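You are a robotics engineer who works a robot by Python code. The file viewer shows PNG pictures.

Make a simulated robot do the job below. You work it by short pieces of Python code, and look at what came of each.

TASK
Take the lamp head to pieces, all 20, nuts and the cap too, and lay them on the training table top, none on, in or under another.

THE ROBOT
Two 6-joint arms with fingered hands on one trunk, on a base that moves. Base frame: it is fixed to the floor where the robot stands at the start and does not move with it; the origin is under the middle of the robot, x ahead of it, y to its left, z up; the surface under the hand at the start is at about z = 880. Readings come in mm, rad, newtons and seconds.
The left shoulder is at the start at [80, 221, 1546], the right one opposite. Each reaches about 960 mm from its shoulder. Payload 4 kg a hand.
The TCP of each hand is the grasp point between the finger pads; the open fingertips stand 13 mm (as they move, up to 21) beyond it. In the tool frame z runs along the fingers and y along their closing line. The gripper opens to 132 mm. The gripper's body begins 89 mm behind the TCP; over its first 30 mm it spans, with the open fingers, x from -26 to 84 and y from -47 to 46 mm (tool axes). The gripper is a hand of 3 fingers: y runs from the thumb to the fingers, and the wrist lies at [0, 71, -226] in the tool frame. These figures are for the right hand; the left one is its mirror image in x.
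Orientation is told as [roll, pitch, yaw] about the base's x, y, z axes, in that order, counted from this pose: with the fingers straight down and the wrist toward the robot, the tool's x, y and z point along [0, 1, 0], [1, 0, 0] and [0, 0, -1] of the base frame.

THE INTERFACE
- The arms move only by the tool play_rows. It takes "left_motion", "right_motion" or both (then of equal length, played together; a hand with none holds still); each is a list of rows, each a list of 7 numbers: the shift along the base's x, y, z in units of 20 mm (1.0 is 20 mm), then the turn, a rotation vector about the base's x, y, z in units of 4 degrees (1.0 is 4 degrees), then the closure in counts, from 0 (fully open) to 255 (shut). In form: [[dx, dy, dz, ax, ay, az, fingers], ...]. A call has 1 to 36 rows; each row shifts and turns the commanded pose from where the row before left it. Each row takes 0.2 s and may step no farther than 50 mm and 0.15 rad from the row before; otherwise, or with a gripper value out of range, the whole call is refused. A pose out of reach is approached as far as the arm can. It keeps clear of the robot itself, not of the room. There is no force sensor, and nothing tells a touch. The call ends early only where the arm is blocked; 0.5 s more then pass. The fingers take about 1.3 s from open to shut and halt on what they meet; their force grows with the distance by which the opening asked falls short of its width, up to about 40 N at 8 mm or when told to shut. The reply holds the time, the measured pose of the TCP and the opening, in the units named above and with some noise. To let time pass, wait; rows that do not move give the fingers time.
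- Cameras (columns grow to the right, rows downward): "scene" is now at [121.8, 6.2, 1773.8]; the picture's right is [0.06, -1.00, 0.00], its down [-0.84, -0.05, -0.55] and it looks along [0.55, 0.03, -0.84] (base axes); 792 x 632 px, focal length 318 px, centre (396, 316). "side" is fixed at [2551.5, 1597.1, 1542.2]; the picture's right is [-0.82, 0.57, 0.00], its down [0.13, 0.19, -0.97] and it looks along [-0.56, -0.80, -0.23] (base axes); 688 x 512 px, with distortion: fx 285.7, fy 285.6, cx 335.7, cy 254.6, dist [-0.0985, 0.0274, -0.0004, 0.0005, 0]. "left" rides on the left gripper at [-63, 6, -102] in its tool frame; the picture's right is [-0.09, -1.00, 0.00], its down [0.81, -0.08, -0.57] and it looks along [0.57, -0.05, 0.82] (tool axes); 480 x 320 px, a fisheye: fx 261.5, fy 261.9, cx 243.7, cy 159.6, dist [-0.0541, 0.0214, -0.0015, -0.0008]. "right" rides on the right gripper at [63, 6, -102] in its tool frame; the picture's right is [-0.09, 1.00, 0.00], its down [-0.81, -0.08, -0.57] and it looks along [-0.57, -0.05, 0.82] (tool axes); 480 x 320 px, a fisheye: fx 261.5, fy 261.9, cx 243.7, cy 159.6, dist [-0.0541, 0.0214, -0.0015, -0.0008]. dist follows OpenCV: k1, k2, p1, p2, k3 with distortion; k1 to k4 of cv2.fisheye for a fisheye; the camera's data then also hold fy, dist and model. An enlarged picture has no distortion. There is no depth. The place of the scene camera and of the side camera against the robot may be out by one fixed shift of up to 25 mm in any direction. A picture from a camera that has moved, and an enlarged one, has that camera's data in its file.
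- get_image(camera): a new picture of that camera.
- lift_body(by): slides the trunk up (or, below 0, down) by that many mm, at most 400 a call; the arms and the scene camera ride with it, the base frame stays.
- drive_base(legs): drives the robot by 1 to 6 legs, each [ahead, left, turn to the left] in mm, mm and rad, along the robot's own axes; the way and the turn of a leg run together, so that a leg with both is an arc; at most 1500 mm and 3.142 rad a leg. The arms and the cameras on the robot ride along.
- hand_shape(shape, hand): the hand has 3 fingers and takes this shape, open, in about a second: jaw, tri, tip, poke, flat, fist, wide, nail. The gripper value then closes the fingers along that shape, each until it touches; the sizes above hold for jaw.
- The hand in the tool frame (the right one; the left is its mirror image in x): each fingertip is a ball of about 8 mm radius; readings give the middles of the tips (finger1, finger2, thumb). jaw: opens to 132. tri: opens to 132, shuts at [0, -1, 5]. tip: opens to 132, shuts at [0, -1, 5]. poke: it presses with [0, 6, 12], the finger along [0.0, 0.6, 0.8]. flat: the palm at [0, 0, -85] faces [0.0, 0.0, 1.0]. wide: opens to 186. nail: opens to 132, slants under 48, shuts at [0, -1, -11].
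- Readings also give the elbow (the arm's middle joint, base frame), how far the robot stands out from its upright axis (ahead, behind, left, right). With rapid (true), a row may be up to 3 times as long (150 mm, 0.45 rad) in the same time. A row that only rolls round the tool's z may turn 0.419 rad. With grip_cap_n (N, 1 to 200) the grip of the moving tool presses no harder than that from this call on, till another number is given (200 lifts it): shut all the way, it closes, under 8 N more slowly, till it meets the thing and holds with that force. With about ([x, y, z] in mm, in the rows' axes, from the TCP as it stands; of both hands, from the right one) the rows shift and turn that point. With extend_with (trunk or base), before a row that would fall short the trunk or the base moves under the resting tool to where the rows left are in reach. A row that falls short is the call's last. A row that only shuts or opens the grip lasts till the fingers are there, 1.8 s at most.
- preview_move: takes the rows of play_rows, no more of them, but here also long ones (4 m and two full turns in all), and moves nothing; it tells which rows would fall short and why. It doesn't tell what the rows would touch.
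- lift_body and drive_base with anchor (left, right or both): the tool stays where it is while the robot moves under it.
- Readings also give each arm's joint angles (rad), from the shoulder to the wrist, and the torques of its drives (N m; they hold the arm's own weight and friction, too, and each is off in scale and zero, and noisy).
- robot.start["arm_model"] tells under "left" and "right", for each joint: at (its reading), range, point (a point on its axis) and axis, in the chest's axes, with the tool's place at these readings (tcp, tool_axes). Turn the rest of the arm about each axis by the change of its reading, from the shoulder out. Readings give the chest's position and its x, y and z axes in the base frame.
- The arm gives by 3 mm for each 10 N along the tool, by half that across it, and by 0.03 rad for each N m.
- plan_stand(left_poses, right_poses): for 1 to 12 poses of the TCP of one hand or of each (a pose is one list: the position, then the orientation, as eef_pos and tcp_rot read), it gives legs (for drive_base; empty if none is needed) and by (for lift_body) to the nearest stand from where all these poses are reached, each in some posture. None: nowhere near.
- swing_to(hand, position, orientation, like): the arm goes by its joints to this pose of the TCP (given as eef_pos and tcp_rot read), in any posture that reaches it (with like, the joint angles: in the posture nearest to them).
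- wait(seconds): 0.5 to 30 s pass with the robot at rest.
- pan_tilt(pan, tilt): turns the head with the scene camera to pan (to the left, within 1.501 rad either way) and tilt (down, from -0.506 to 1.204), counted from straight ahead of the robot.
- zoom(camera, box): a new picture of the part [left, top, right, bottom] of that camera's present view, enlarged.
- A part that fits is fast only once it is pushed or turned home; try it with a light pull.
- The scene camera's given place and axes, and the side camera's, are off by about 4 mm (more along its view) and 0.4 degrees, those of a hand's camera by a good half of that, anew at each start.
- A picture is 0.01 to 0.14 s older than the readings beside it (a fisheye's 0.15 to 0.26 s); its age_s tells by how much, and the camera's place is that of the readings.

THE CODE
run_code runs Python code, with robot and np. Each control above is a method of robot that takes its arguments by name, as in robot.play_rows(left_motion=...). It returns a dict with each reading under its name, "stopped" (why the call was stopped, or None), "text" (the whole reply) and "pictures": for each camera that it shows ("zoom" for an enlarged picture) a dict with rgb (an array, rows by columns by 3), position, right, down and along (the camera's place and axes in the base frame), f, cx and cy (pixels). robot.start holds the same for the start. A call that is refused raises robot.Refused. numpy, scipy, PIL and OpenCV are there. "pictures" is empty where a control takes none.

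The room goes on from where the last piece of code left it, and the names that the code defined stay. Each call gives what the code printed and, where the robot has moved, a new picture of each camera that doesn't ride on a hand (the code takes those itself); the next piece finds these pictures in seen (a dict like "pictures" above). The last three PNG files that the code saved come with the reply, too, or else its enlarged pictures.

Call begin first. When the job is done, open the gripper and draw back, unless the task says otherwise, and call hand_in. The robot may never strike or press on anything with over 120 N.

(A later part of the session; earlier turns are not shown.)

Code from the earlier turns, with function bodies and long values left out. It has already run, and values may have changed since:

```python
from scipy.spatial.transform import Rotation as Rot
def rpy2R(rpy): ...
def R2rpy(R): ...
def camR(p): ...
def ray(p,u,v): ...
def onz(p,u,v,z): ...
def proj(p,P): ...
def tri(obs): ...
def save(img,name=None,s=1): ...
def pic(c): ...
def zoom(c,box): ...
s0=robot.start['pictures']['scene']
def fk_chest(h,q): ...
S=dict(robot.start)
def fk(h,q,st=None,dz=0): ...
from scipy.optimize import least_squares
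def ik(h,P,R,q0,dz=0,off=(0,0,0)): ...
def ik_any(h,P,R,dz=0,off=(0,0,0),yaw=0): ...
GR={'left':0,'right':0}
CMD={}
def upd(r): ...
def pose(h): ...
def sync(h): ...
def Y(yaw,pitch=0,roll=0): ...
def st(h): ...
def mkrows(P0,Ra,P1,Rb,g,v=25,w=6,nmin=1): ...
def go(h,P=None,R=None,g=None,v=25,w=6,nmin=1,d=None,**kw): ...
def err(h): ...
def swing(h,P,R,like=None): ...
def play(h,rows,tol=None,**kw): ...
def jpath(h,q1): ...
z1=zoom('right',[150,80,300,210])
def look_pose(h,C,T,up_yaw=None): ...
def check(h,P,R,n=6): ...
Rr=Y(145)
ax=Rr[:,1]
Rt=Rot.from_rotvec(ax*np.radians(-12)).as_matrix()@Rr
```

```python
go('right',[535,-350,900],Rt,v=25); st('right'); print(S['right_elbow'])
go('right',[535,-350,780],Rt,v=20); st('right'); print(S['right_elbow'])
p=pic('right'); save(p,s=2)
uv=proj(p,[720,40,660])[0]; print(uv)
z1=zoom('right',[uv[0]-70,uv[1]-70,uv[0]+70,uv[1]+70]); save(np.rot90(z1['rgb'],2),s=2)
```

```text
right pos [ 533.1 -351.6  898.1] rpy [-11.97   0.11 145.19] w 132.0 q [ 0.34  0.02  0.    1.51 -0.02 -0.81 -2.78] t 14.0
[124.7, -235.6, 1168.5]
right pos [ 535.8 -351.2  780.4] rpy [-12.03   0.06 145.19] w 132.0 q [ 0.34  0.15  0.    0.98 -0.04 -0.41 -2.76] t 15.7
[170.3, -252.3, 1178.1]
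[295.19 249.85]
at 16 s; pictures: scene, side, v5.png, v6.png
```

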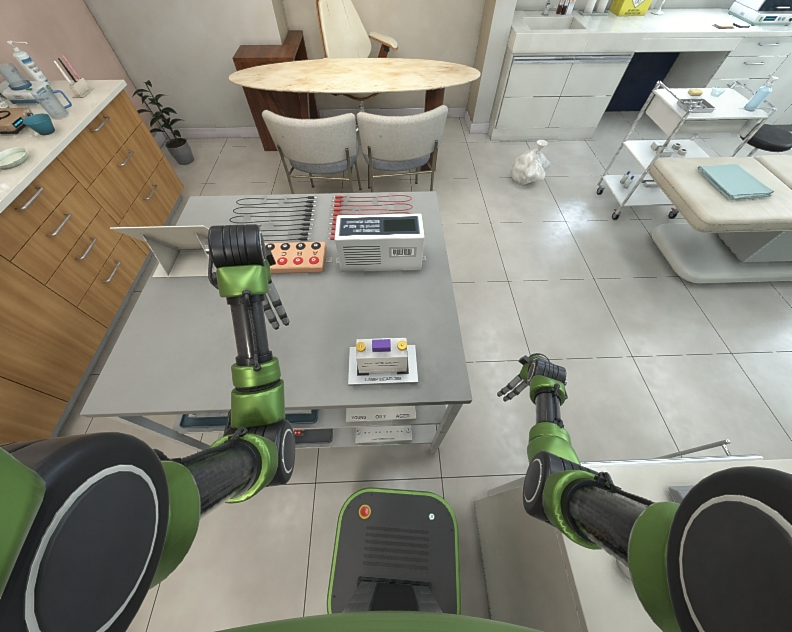

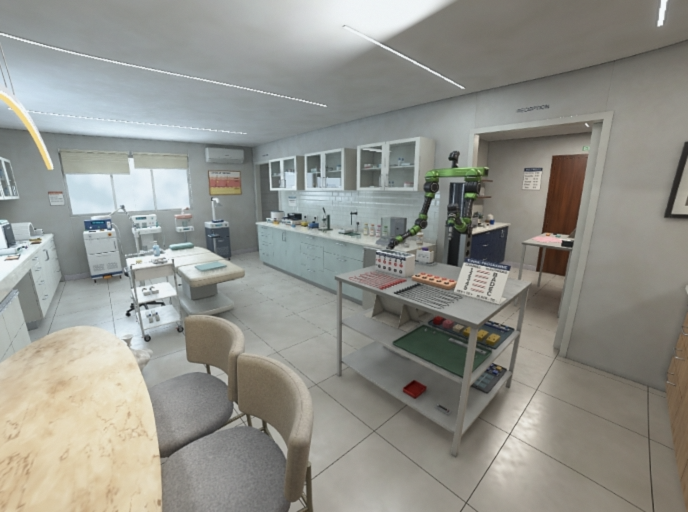

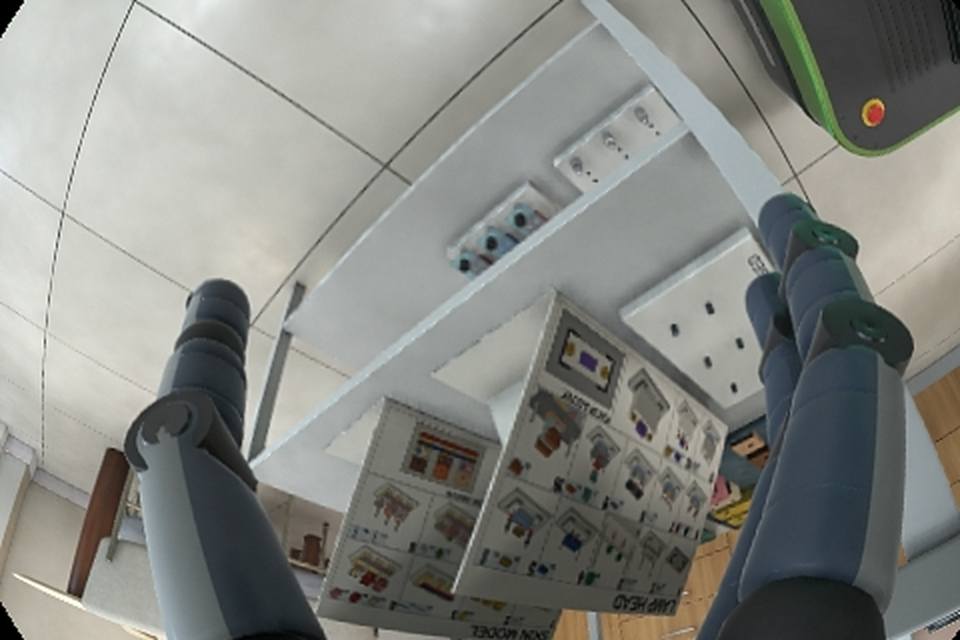

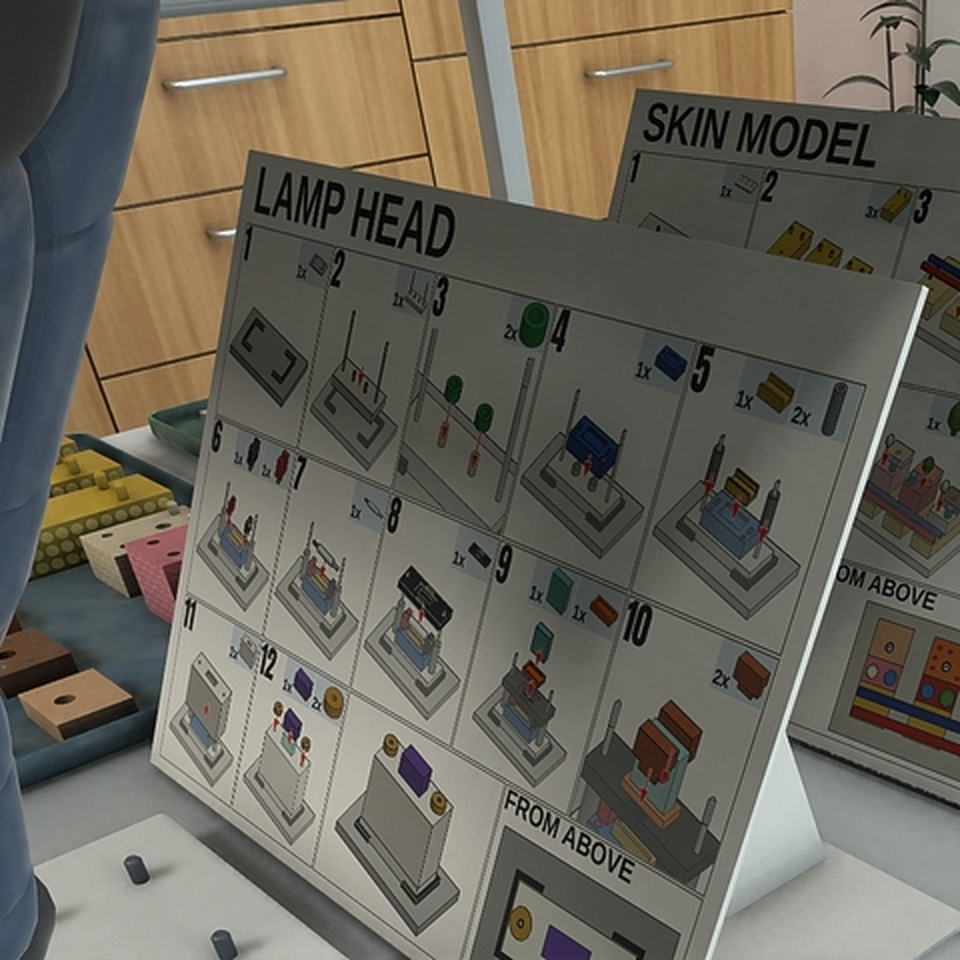

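```python
# card plane from corners
def unrot(u,v): return 480-u/2,480-v/2
BL=onz(z1,*unrot(151,762),530); 
BR=onz(p,555/2,290/2,530)
print(BL,BR)
ex=(BR-BL)/np.linalg.norm(BR-BL)
o,d=ray(z1,*unrot(250,151)); t=((BL-o)@ex)/(d@ex); TL=o+t*d
o,d=ray(z1,*unrot(923,287)); t=((BR-o)@ex)/(d@ex); TR=o+t*d
print(TL,TR)
def rectify(cam,pbase,O,ex,ey,W,H,s,tile=50):
    xs,ys=np.meshgrid(np.arange(int(W*s))/s,np.arange(int(H*s))/s)
    out=np.zeros(xs.shape+(3,),np.uint8)
    nx=int(np.ceil(W/tile));ny=int(np.ceil(H/tile))
    for i in range(nx):
        for j in range(ny):
            m=(xs>=i*W/nx)&(xs<(i+1)*W/nx)&(ys>=j*H/ny)&(ys<(j+1)*H/ny)
            P=O+xs[m][:,None]*ex+ys[m][:,None]*ey
            uv=proj(pbase,P[::37]); c=(uv.min(0)+uv.max(0))/2; hw=max((uv.max(0)-uv.min(0)).max()/2*1.3+2,22)
            z=zoom(cam,[max(0,c[0]-hw),max(0,c[1]-hw),min(480,c[0]+hw),min(320,c[1]+hw)])
            q=proj(z,P).astype(np.float32)
            from scipy.ndimage import map_coordinates
            for k in range(3): out[...,k][m]=map_coordinates(z['rgb'][...,k].astype(float),[q[:,1],q[:,0]],order=1)
    return out
ey=(BL-TL); Hh=np.linalg.norm(ey); ey/=Hh; Ww=np.linalg.norm(BR-BL); print(Ww,Hh)
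card=rectify('right',p,TL,ex,ey,Ww,Hh,5,tile=110)
c2=np.clip((card/255.)**0.7*300,0,255)
H_,W_=card.shape[:2]
save(c2[int(H_*.08):int(H_*.42)]); save(c2[int(H_*.38):int(H_*.72)]); save(c2[int(H_*.67):])
```

```text
[598.16 266.62 530.  ] [ 640.5  -122.15  530.  ]
[735.5  281.57 771.43] [ 774.46 -107.56  773.15]
391.0650382500904 278.1555646840448
at 16 s; pictures: v7.png, v8.png, v9.png
```

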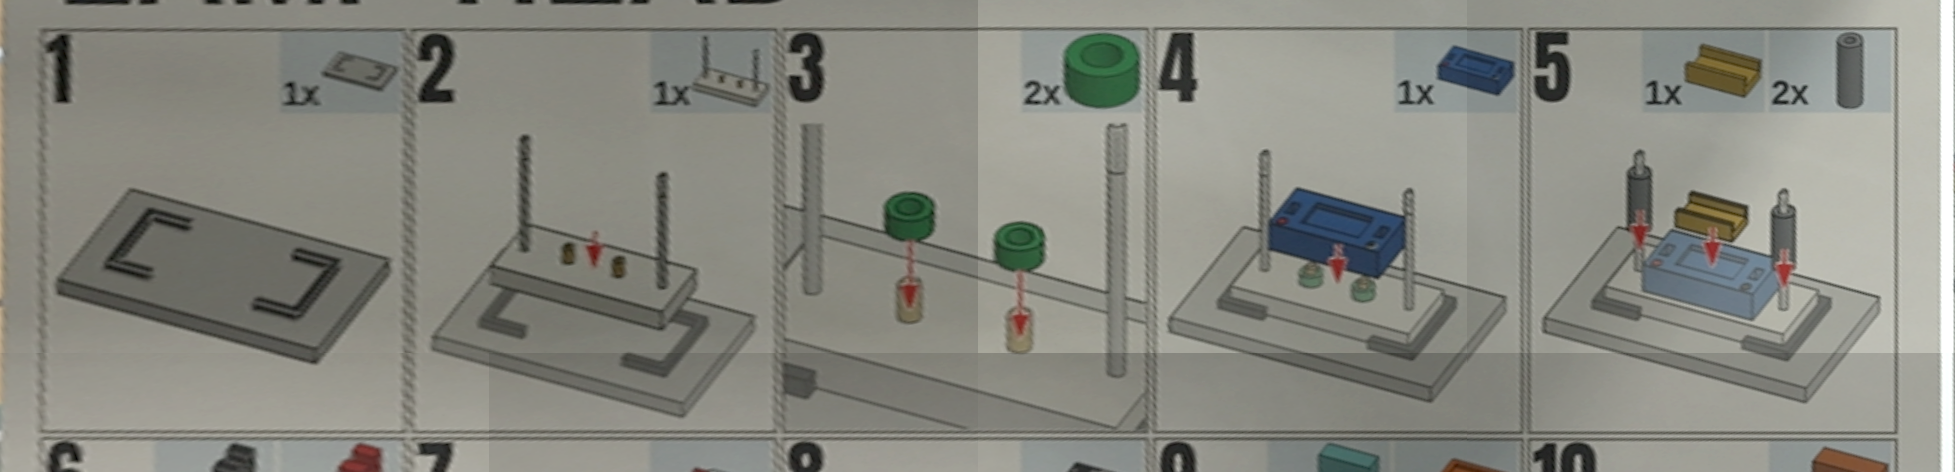

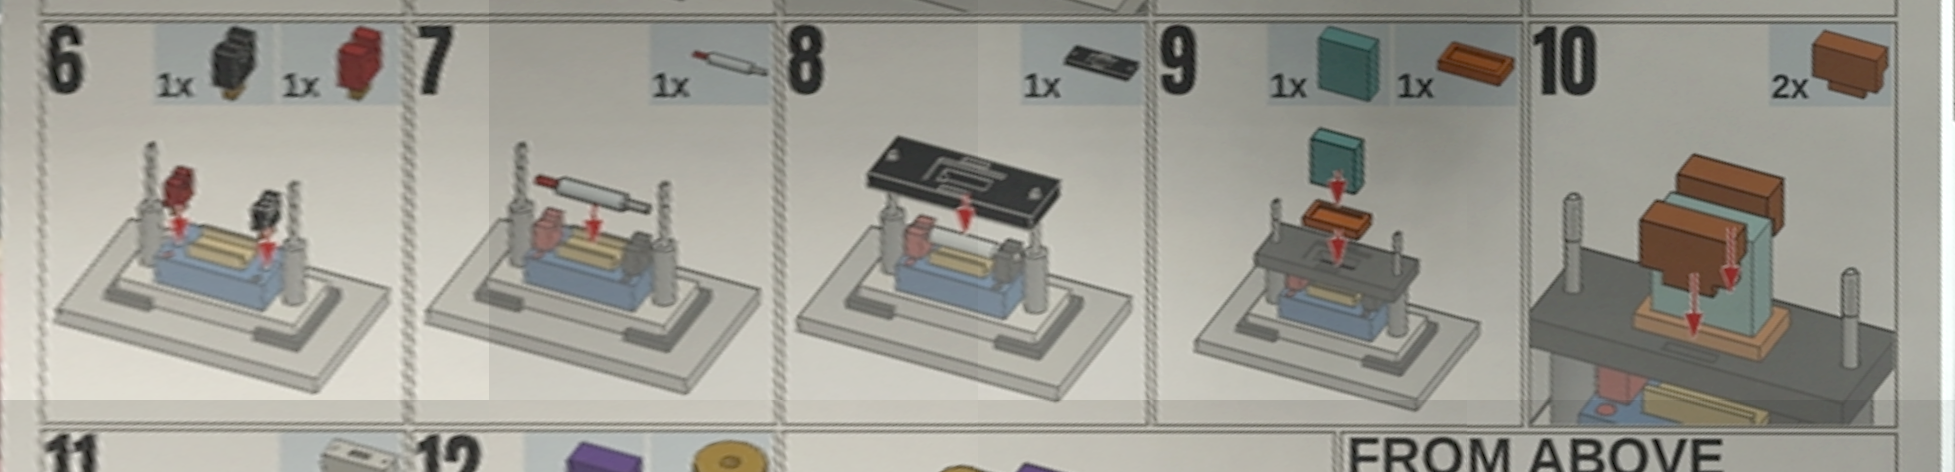

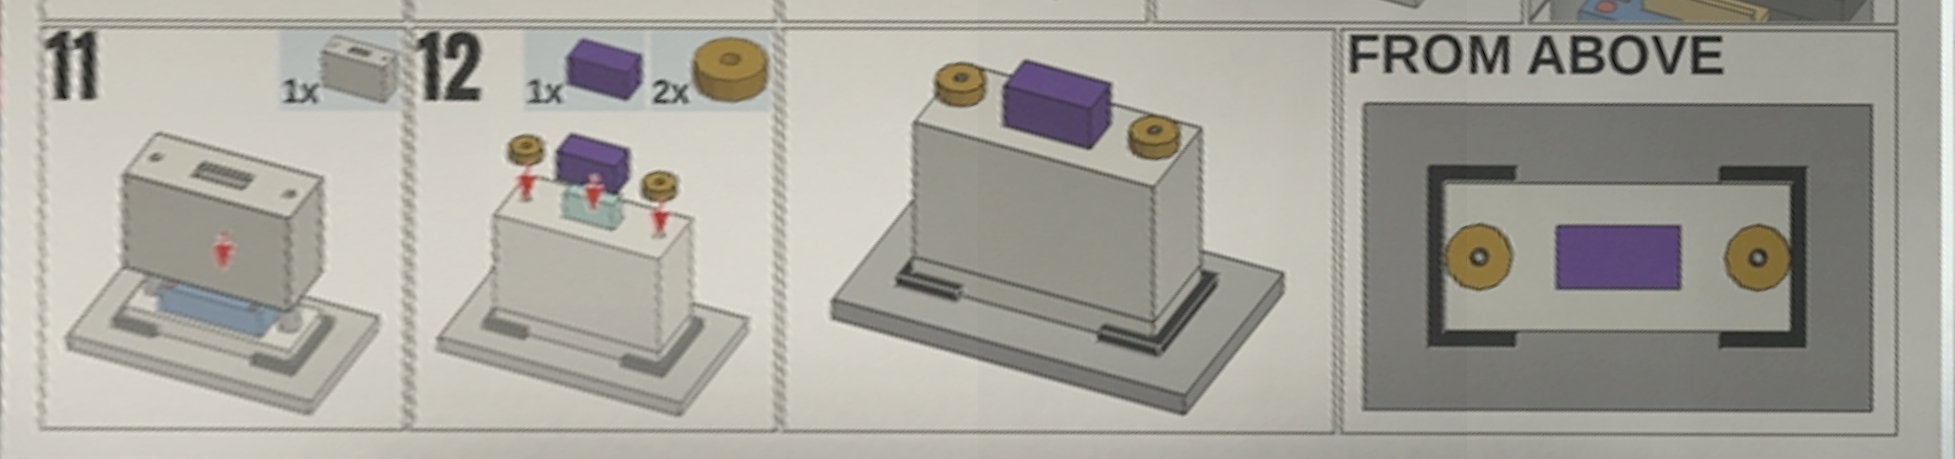

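```python
go('right',[535,-350,930],Rt,v=25)
go('right',[540,-300,1130],Y(160),v=25)
def zat(cam,P,half,p=None):
    p=p or pic(cam); uv=proj(p,P)[0]
    W,H=(792,632) if cam=='scene' else (480,320)
    hx=half*(792/632 if cam=='scene' else 1)
    c=[np.clip(uv[0],hx,W-hx),np.clip(uv[1],half,H-half)]
    z=zoom(cam,[c[0]-hx,c[1]-half,c[0]+hx,c[1]+half]); 
    if cam!='scene': z['tcp']=pose(cam)
    return z
print(check('left',[520,130,1110],Y(-174.5)))
go('left',[520,130,1110],Y(-174.5)); st('left')
V={}
V[0]=zat('left',[517,70,1005],85); save(V[0],s=2); save(pic('left'),s=2)
```

```text
(True, array([-0.26,  0.11,  0.  ,  2.05, -0.23, -1.5 , -2.85]))
left pos [ 521.8  130.9 1109.8] rpy [  -0.17   -0.17 -174.24] w 131.9 q [-0.26  0.11  0.    2.07 -0.23 -1.51 -2.85] t 22.6
at 23 s; pictures: scene, side, v10.png, v11.png
```

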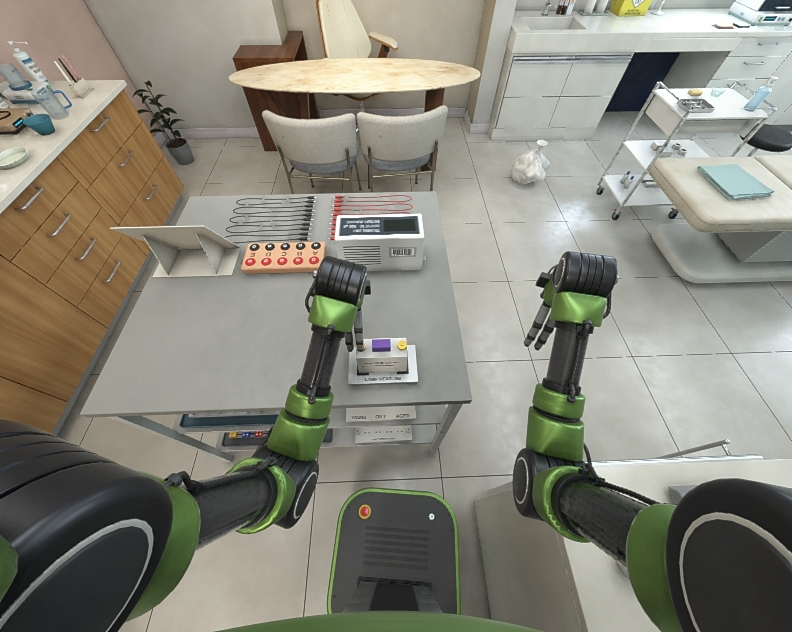

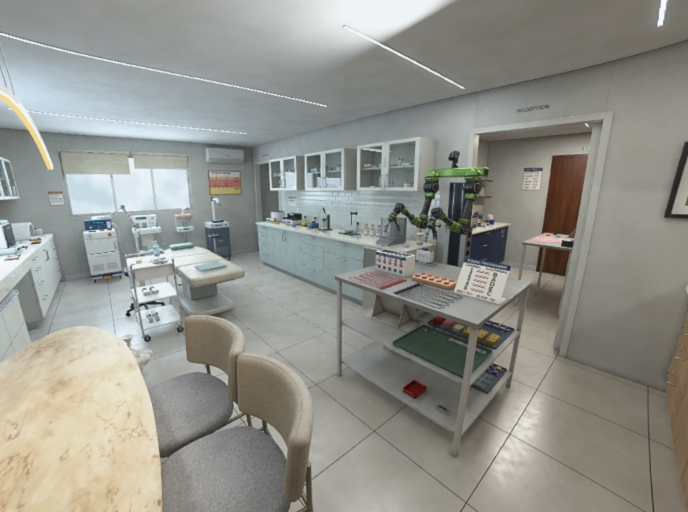

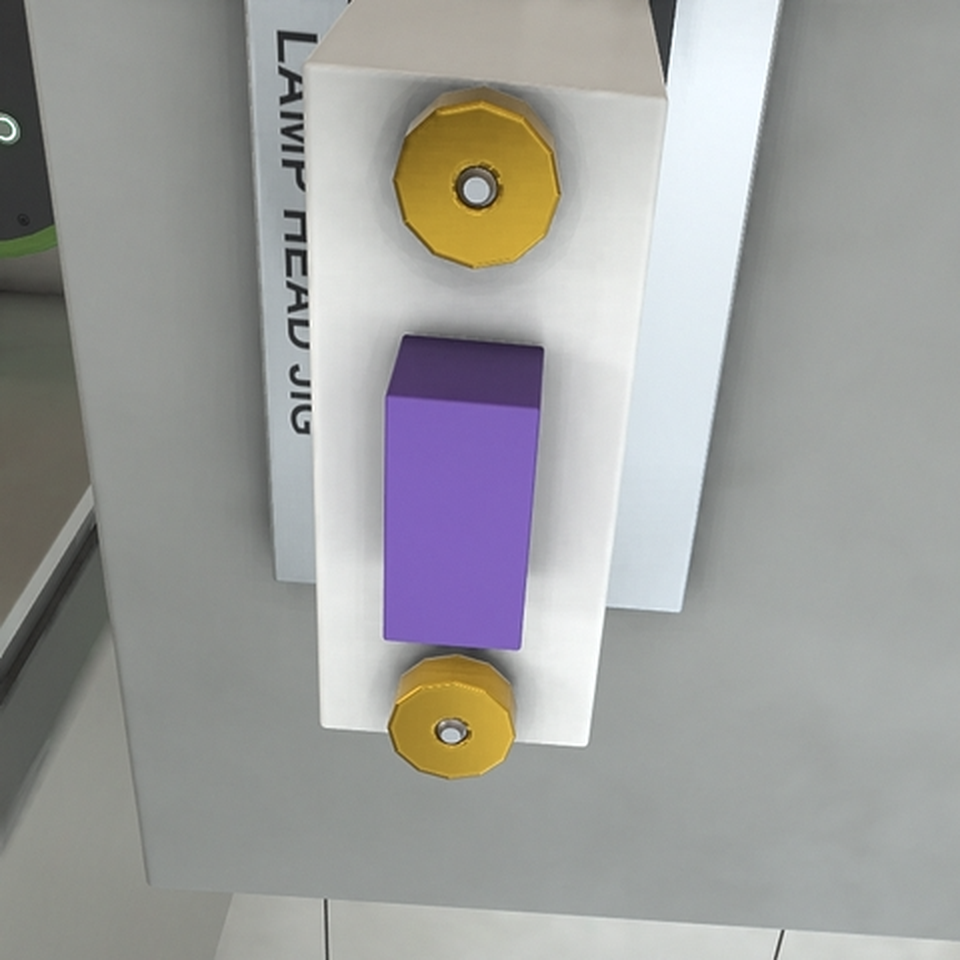

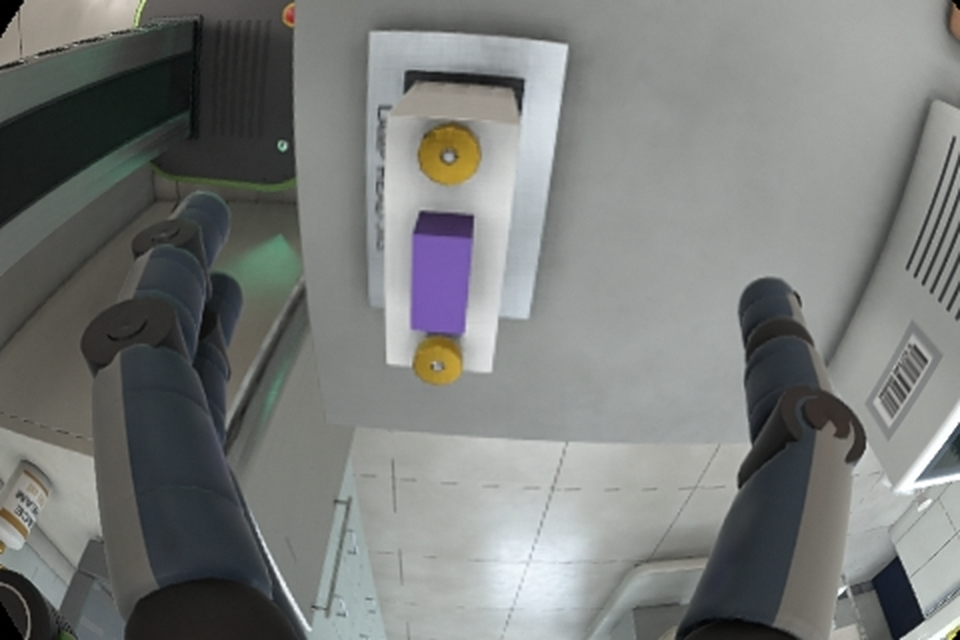

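```python
def settle(t=0.5): return upd(robot.wait(seconds=t))
settle(); V[0]=zat('left',[517,70,1005],85); print(err('left')); save(V[0],s=2)
print(check('left',[480,75,1100],Y(-115)))
go('left',[480,75,1100],Y(-115)); settle(); print(err('left'))
V[1]=zat('left',[517,70,1005],100); save(V[1],s=2)
print(check('left',[560,20,1085],Y(-185)))
go('left',[560,20,1085],Y(-185)); settle(); print(err('left'))
V[2]=zat('left',[517,70,1005],120); save(V[2],s=2)
```

```text
(array([ 2. ,  1.1, -0.1]), array([0.15, 0.19, 0.26]))
(False, array([-0.51,  0.2 ,  0.  ,  1.91, -0.79, -2.01, -1.88]))
(array([ 1.6,  0.1, -0. ]), array([ 0.03, -0.2 , -0.39]))
(True, array([-0.44,  0.26,  0.  ,  1.78, -0.23, -1.38, -2.82]))
(array([ 0.5, -0.5, -0.7]), array([0.18, 0.04, 0.21]))
at 30 s; pictures: scene, side, v12.png, v13.png, v14.png
```

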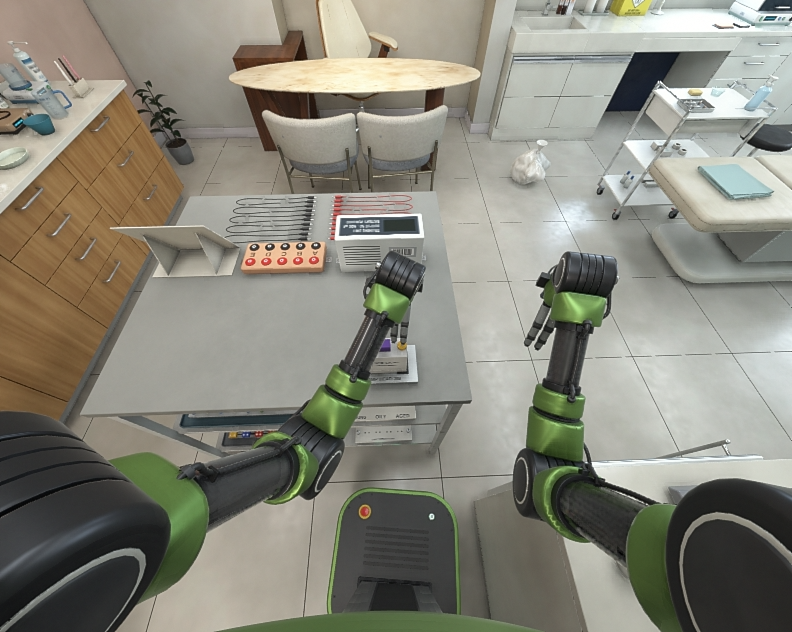

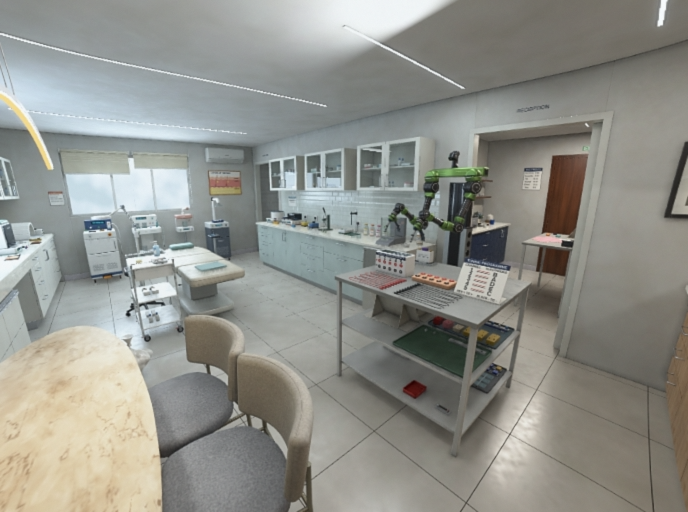

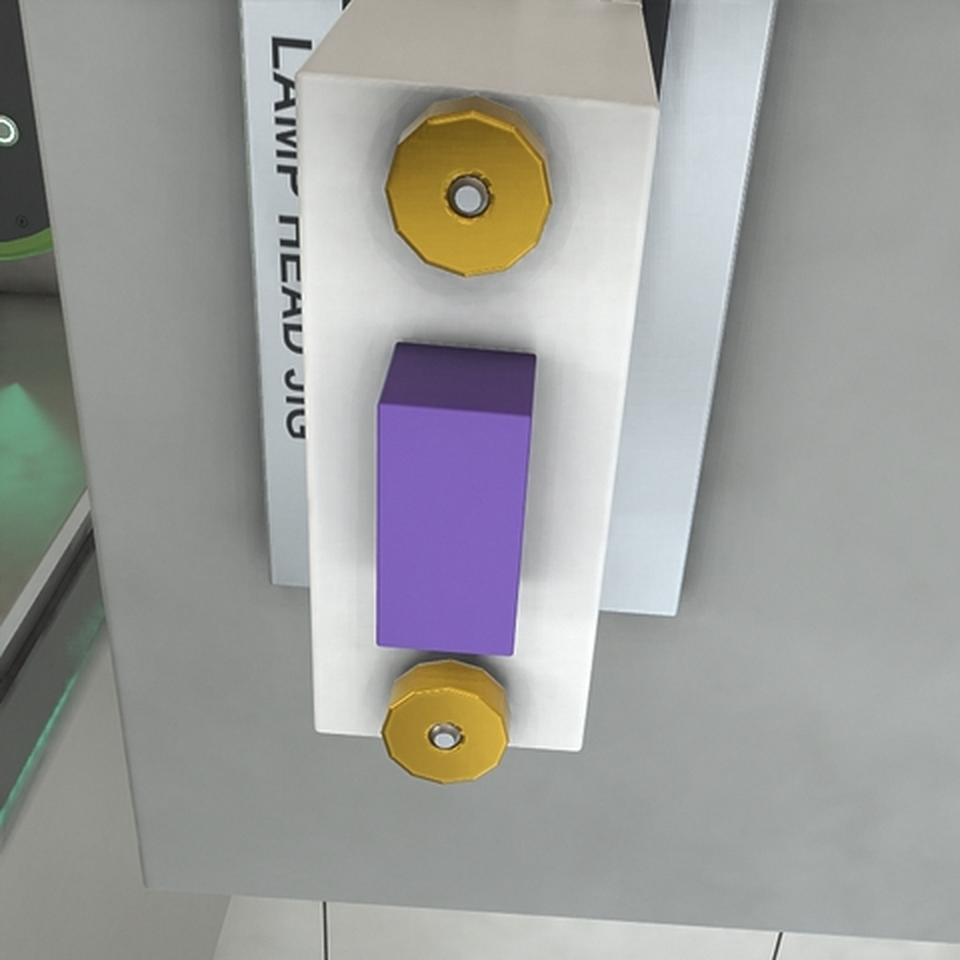

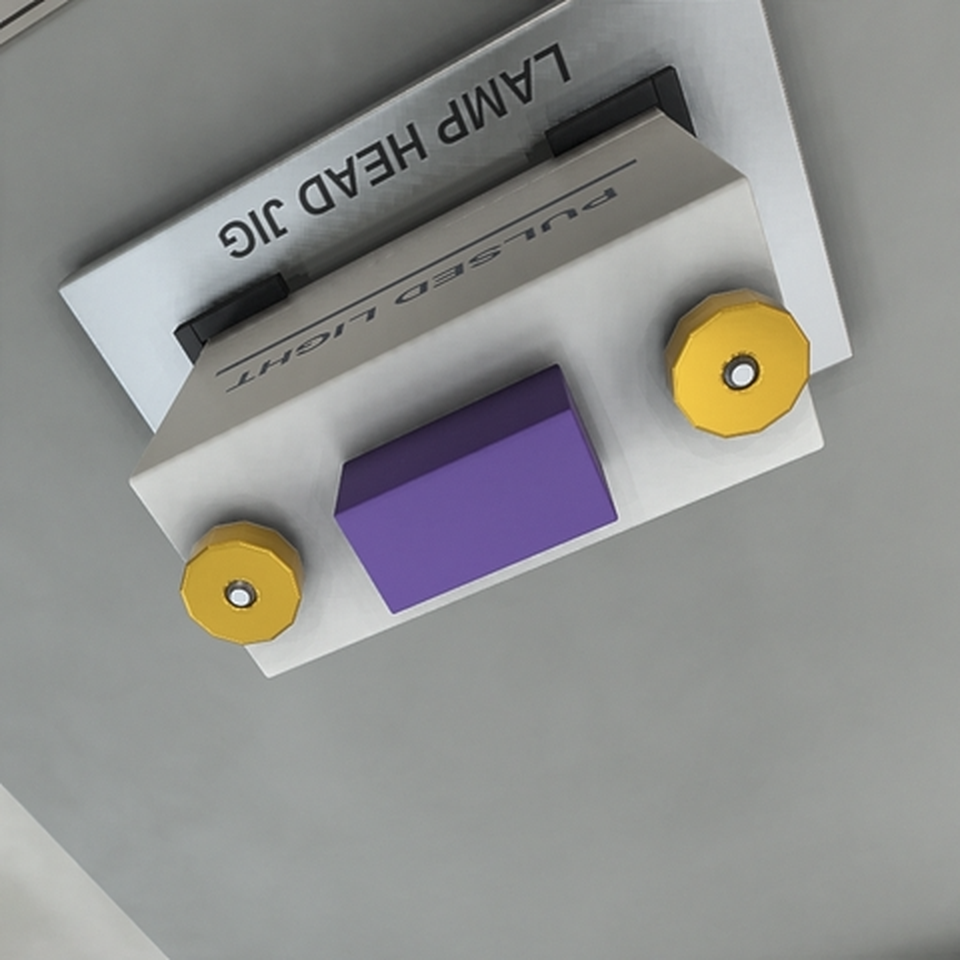

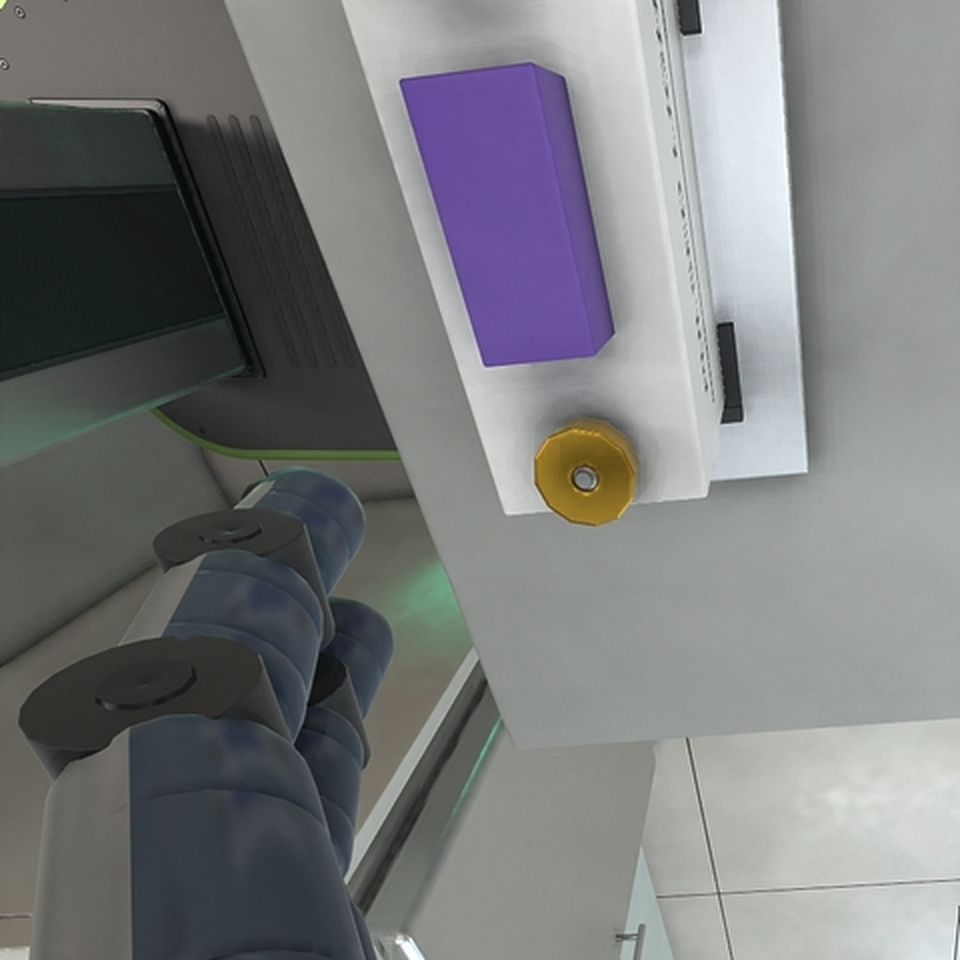

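```python
OBS=[]
def addobs(v,h,d,s=2):
    for k,(a,b) in d.items(): OBS.append((v,h,k,(a+.5)/s-.5,(b+.5)/s-.5))
addobs(0,'left',dict(sL=(469,198),sR=(445,739),cNL=(379,404),cFL=(532,415),cNR=(376,646),cFR=(513,656),bNL=(397,342),bFL=(536,354),hNL=(297,74),hFL=(658,107),hNR=(315,732),hFR=(581,751),jNR=(273,583),jFR=(676,615),tc=(146,885)))
addobs(1,'left',dict(sL=(742,375),sR=(239,597),cNL=(573,408),cFL=(618,519),cNR=(335,514),cFR=(394,614),bNL=(558,364),bNR=(343,463),hNL=(749,178),hFL=(823,446),hNR=(130,480),hFR=(268,678),jNR=(59,290),jFL=(853,355)))
addobs(2,'left',dict(sR=(584,479),cNL=(400,80),cFL=(532,63),cNR=(484,366),cFR=(594,356),bFL=(565,78),bFR=(613,335),hNR=(505,515),hFR=(707,497),jFR=(807,472),tc=(517,749)))
for k in sorted(set(o[2] for o in OBS)):
    ob=[(V[o[0]],o[3],o[4]) for o in OBS if o[2]==k]
    if len(ob)>1: print(k,tri(ob))
_go=go
def go(h,P=None,R=None,g=None,v=25,w=6,nmin=1,d=None,chk=True,**kw):
    P0,Ra=CMD[h]
    if d is not None: P=P0+np.array(d,float)
    if P is None: P=P0
    if R is None: R=Ra
    rows=mkrows(P0,Ra,P,R,GR[h] if g is None else g,v,w,nmin)
    if chk and (np.linalg.norm(np.array(P)-P0)>15 or np.linalg.norm(R-Ra)>0.1):
        ok,q=check(h,P,R,4)
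        if not ok:
            t=robot.preview_move(**{h+'_motion':mkrows(P0,Ra,P,R,0,45,8)[:36]})['text']
            if 'short' in t and 'no row' not in t.lower(): print(q,t); raise RuntimeError('unreachable')
            print('preview:',t)
    return play(h,rows,**kw)
print(robot.preview_move(left_motion=[[0,1,0,0,0,0,0]])['text'])
go('left',[530,330,1130],Y(-145))
go('right',[520,0,1100],Y(185)); settle(); V[3]=zat('right',[517,70,1005],100); save(V[3],s=2)
go('right',[490,70,1090],Y(122)); settle(); V[4]=zat('right',[517,70,1005],110); save(V[4],s=2)
go('right',[550,90,1080],Y(185)); settle(); V[5]=zat('right',[517,70,1005],130); save(V[5],s=2)
```

```text
bFL (array([518.96,  97.32, 999.16]), [0.34, 0.34])
bNL (array([493.79,  96.34, 999.09]), [1.83, 1.83])
cFL (array([ 518.25,   98.28, 1022.17]), [1.5, 2.02, 0.85])
cFR (array([ 523.32,   50.04, 1022.47]), [1.43, 1.96, 0.89])
cNL (array([ 494.  ,   95.78, 1022.3 ]), [1.64, 2.38, 0.88])
cNR (array([ 498.77,   47.43, 1022.03]), [1.56, 2.06, 0.59])
hFL (array([529.44, 143.44, 998.76]), [1.8, 1.8])
hFR (array([544.28,   8.33, 996.79]), [1.41, 1.76, 0.6])
hNL (array([473.18, 137.65, 999.55]), [2.07, 2.07])
hNR (array([487.1 ,   2.48, 996.66]), [1.58, 2.09, 0.62])
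jFR (array([577.97, -18.72, 900.62]), [0.63, 0.63])
jNR (array([460.59, -31.85, 896.05]), [1.82, 1.82])
sL (array([ 502.72,  128.  , 1012.67]), [1.79, 1.79])
sR (array([ 514.4 ,   17.89, 1010.72]), [1.37, 1.49, 0.28])
tc (array([ 422.08, -187.79,  879.61]), [0.19, 0.19])
every row is in reach
left fingertips at the last pose, as now bent (base frame): [[488.0, 58.0, 1080.0], [486.0, 34.0, 1080.0], [635.0, 34.0, 1081.0]]
at 44 s; pictures: scene, side, v15.png, v16.png, v17.png
```

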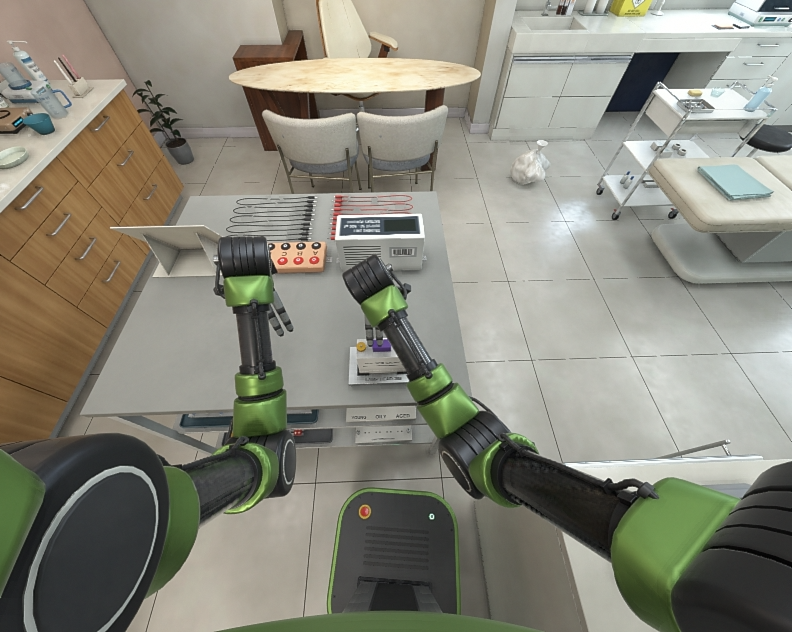

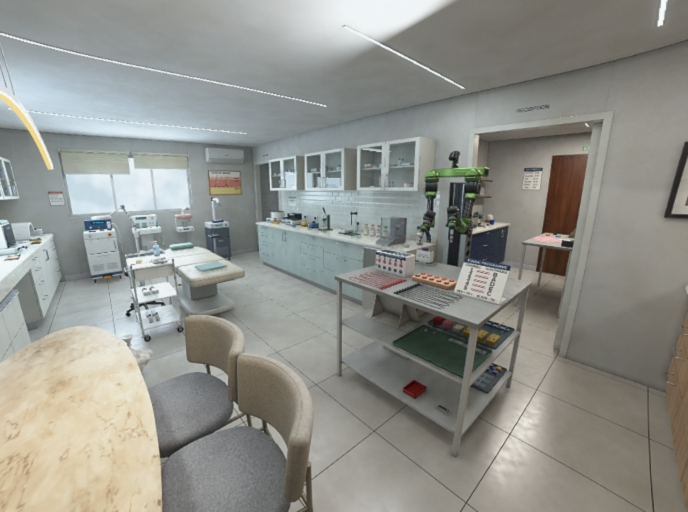

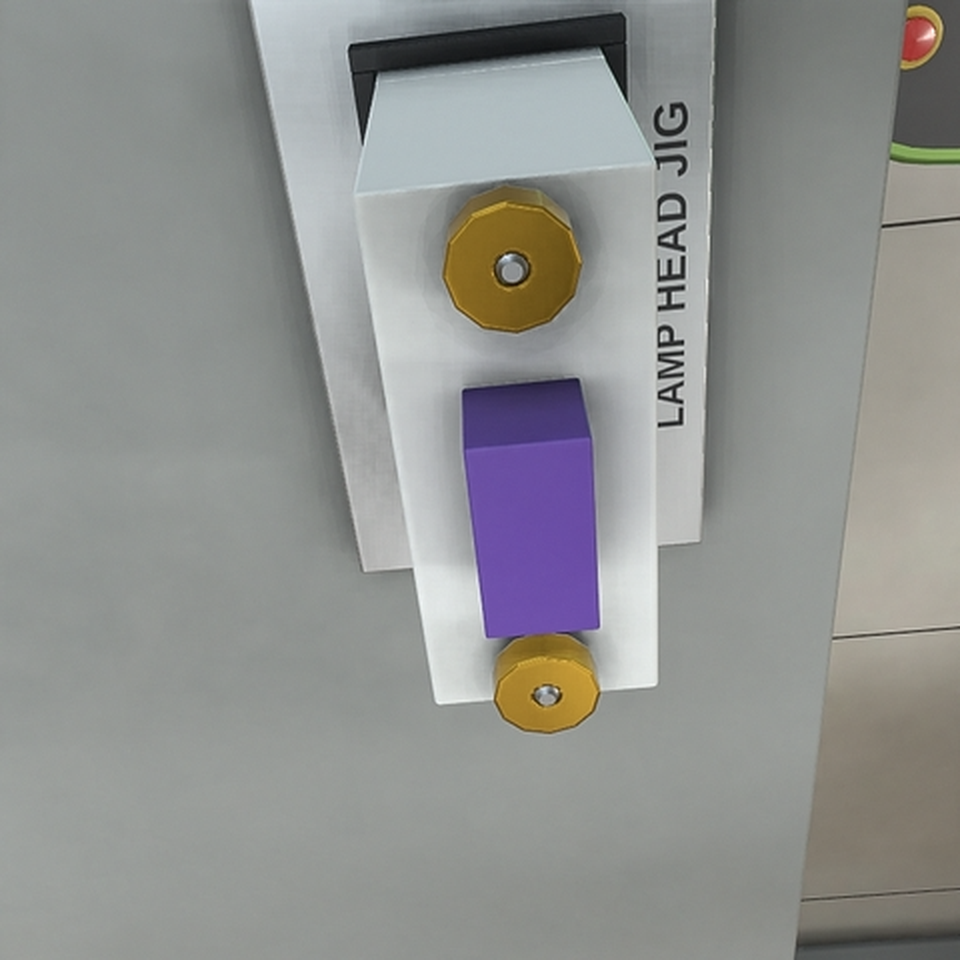

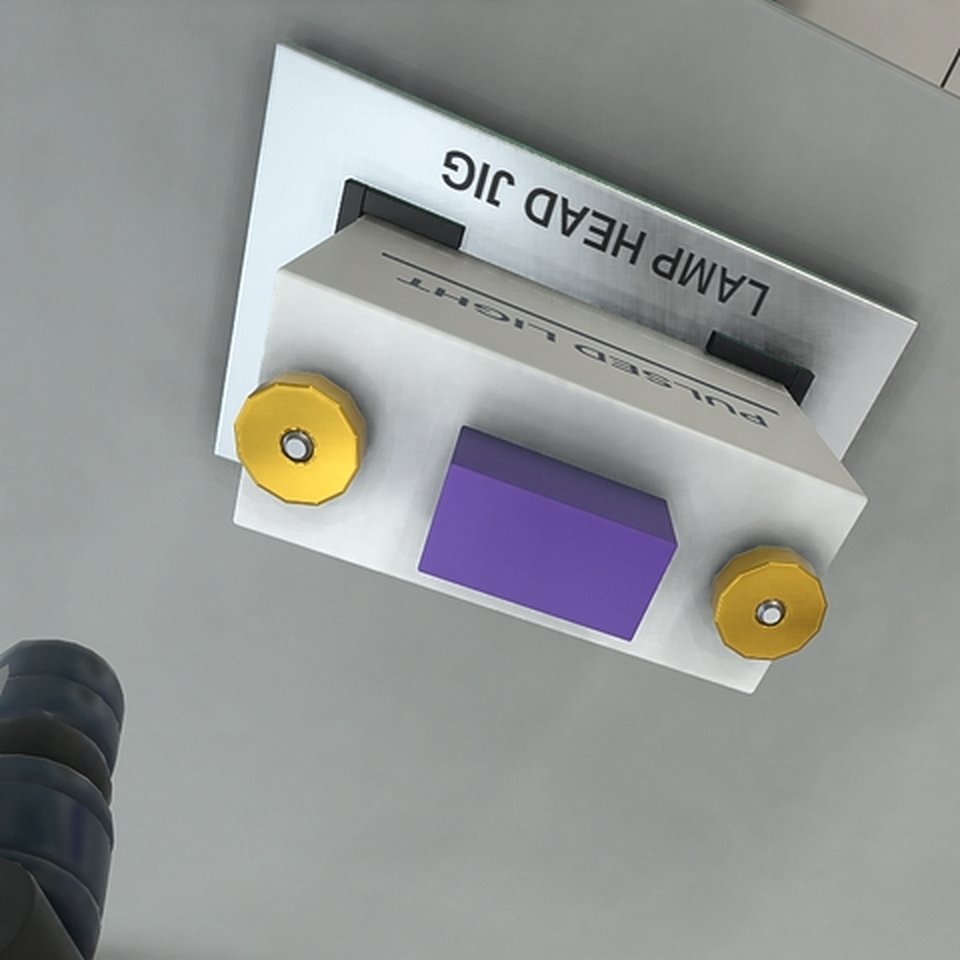

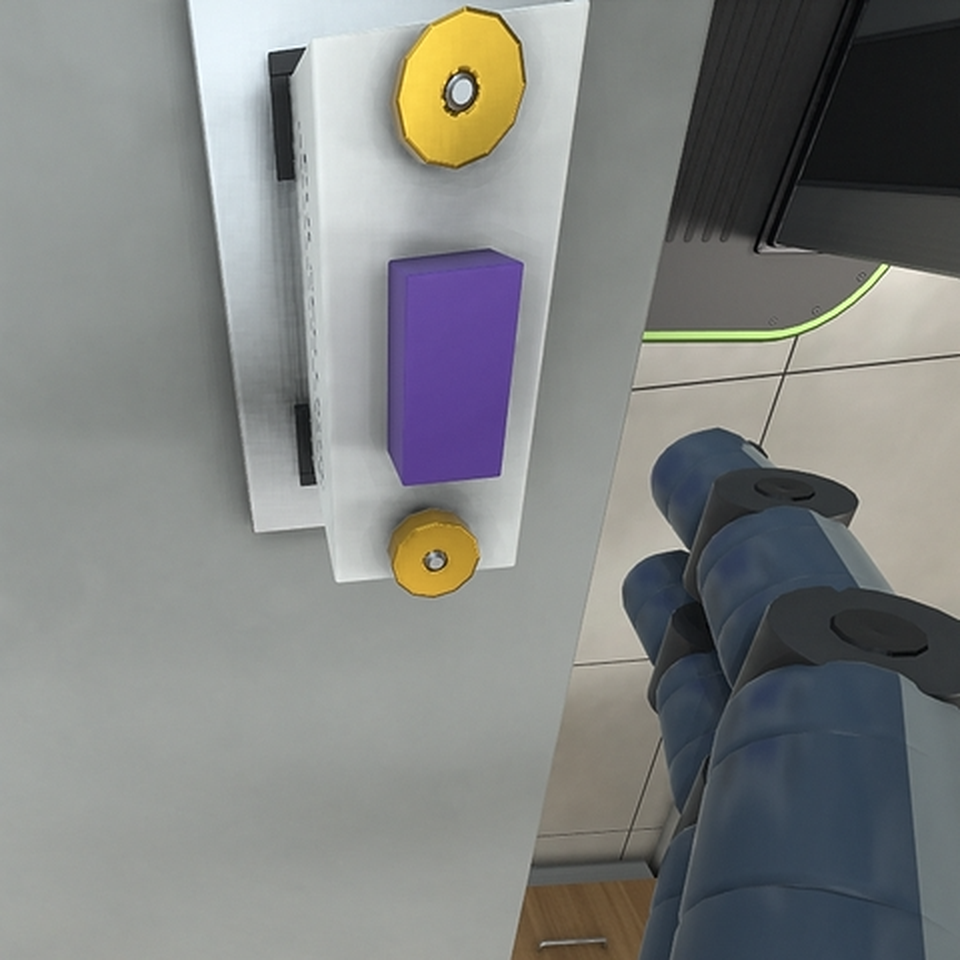

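```python
addobs(3,'right',dict(sR=(512,271),sL=(546,697),cFR=(465,451),cNR=(592,437),cFL=(486,638),cNL=(600,628),bFR=(462,389),bNR=(580,378),hFR=(354,194),hNR=(655,162),hFL=(436,705),hNL=(658,686),jFL=(361,572),jNL=(701,541)))
addobs(4,'right',dict(sR=(296,447),sL=(770,613),cNR=(451,463),cNL=(677,544),cFR=(418,571),cFL=(631,641),bNR=(463,426),bNL=(667,501),hNR=(279,268),hNL=(868,498),hFR=(233,522),hFL=(753,694),jNR=(279,44),jNL=(917,323),jFR=(215,454)))
addobs(5,'right',dict(sR=(462,90),sL=(436,561),cFR=(408,276),cNR=(524,262),cFL=(403,485),cNL=(500,476),bFR=(388,261),bNR=(491,249),bFL=(387,453),hFR=(310,41),hFL=(335,583),hNL=(513,565),jFL=(254,532)))
def corr(p,x,extra=None):
    Rt_=p['tcp'][1]; q=dict(p); dR=Rot.from_rotvec(Rt_@x[3:6]).as_matrix(); pos=np.array(p['position'])+Rt_@x[:3]
    if extra is not None:
        dR=Rot.from_rotvec(extra[3:]).as_matrix()@dR; pos=pos+extra[:3]
    q['position']=pos
    for k in('right','down','along'): q[k]=dR@np.array(p[k])
    return q
def bundle(OBS,V):
    names=sorted(set(o[2] for o in OBS)); vs=sorted(set(o[0] for o in OBS))
    X0=np.array([tri([(V[o[0]],o[3],o[4]) for o in OBS if o[2]==k])[0] for k in names])
    def unpack(x): return {'left':x[:6],'right':x[6:12]},x[12:12+6*len(vs)].reshape(-1,6),x[12+6*len(vs):].reshape(-1,3)
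    def f(x):
        he,ev,X=unpack(x); r=[]
        for iv,v in enumerate(vs):
            oo=[o for o in OBS if o[0]==v]; c=corr(V[v],he[oo[0][1]],ev[iv])
            r.append(((proj(c,X[[names.index(o[2]) for o in oo]])-np.array([o[3:5] for o in oo]))/0.6).ravel())
        r+= [x[0:3]/2.5,x[3:6]/.005,x[6:9]/2.5,x[9:12]/.005,(ev[:,:3]/.25).ravel(),(ev[:,3:]/.0012).ravel()]
        return np.concatenate(r)
    s=least_squares(f,np.r_[np.zeros(12+6*len(vs)),X0.ravel()],x_scale='jac')
    he,ev,X=unpack(s.x); cov=np.linalg.inv(s.jac.T@s.jac); sd=np.sqrt(np.diag(cov))
    print('rms',np.sqrt(np.mean(s.fun[:2*len(OBS)]**2))*.6); print({k:(v[:3],np.degrees(v[3:])) for k,v in he.items()}); print('sd',sd[:3],sd[6:9],sd[-3:]); print(ev[:,:3],np.degrees(ev[:,3:]))
    return he,dict(zip(names,X))
HE,PT=bundle(OBS,V)
for k,v in PT.items(): print(k,v)
```

```text
rms 0.3604297587480841
{'left': (array([0.9 , 1.69, 0.08]), array([ 0.01, -0.17,  0.28])), 'right': (array([ 0.79, -3.26,  0.45]), array([-0.31, -0.03,  0.28]))}
sd [0.6  0.55 1.78] [0.56 0.5  1.78] [1.37 3.55 4.02]
[[-0.07  0.39  0.03]
 [ 0.33 -0.37 -0.21]
 [ 0.21  0.03  0.19]
 [-0.31  0.29  0.07]
 [-0.21 -0.43 -0.22]
 [ 0.06  0.08  0.15]] [[ 0.08  0.03 -0.04]
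 [-0.06 -0.06  0.  ]
 [-0.   -0.05  0.02]
 [ 0.07  0.09  0.03]
 [-0.11  0.06 -0.05]
 [ 0.03 -0.   -0.  ]]
bFL [517.1   97.46 998.24]
bFR [521.76  49.07 998.02]
bNL [492.65  95.11 998.23]
bNR [497.2   46.77 998.13]
cFL [ 517.     97.43 1022.2 ]
cFR [ 521.71   49.19 1022.39]
cNL [ 492.67   94.99 1022.31]
cNR [ 497.24   46.72 1022.07]
hFL [528.88 142.15 997.53]
hFR [542.37   7.61 996.52]
hNL [472.21 136.47 997.59]
hNR [485.33   2.05 996.52]
jFL [556.44 177.51 895.82]
jFR [576.37 -21.16 894.96]
jNL [438.34 163.82 898.72]
jNR [458.55 -32.83 894.71]
sL [ 501.9   126.58 1011.08]
sR [ 512.59   17.24 1010.8 ]
tc [ 416.74 -192.6   872.33]
at 44 s; pictures: none, as the robot has not moved
```

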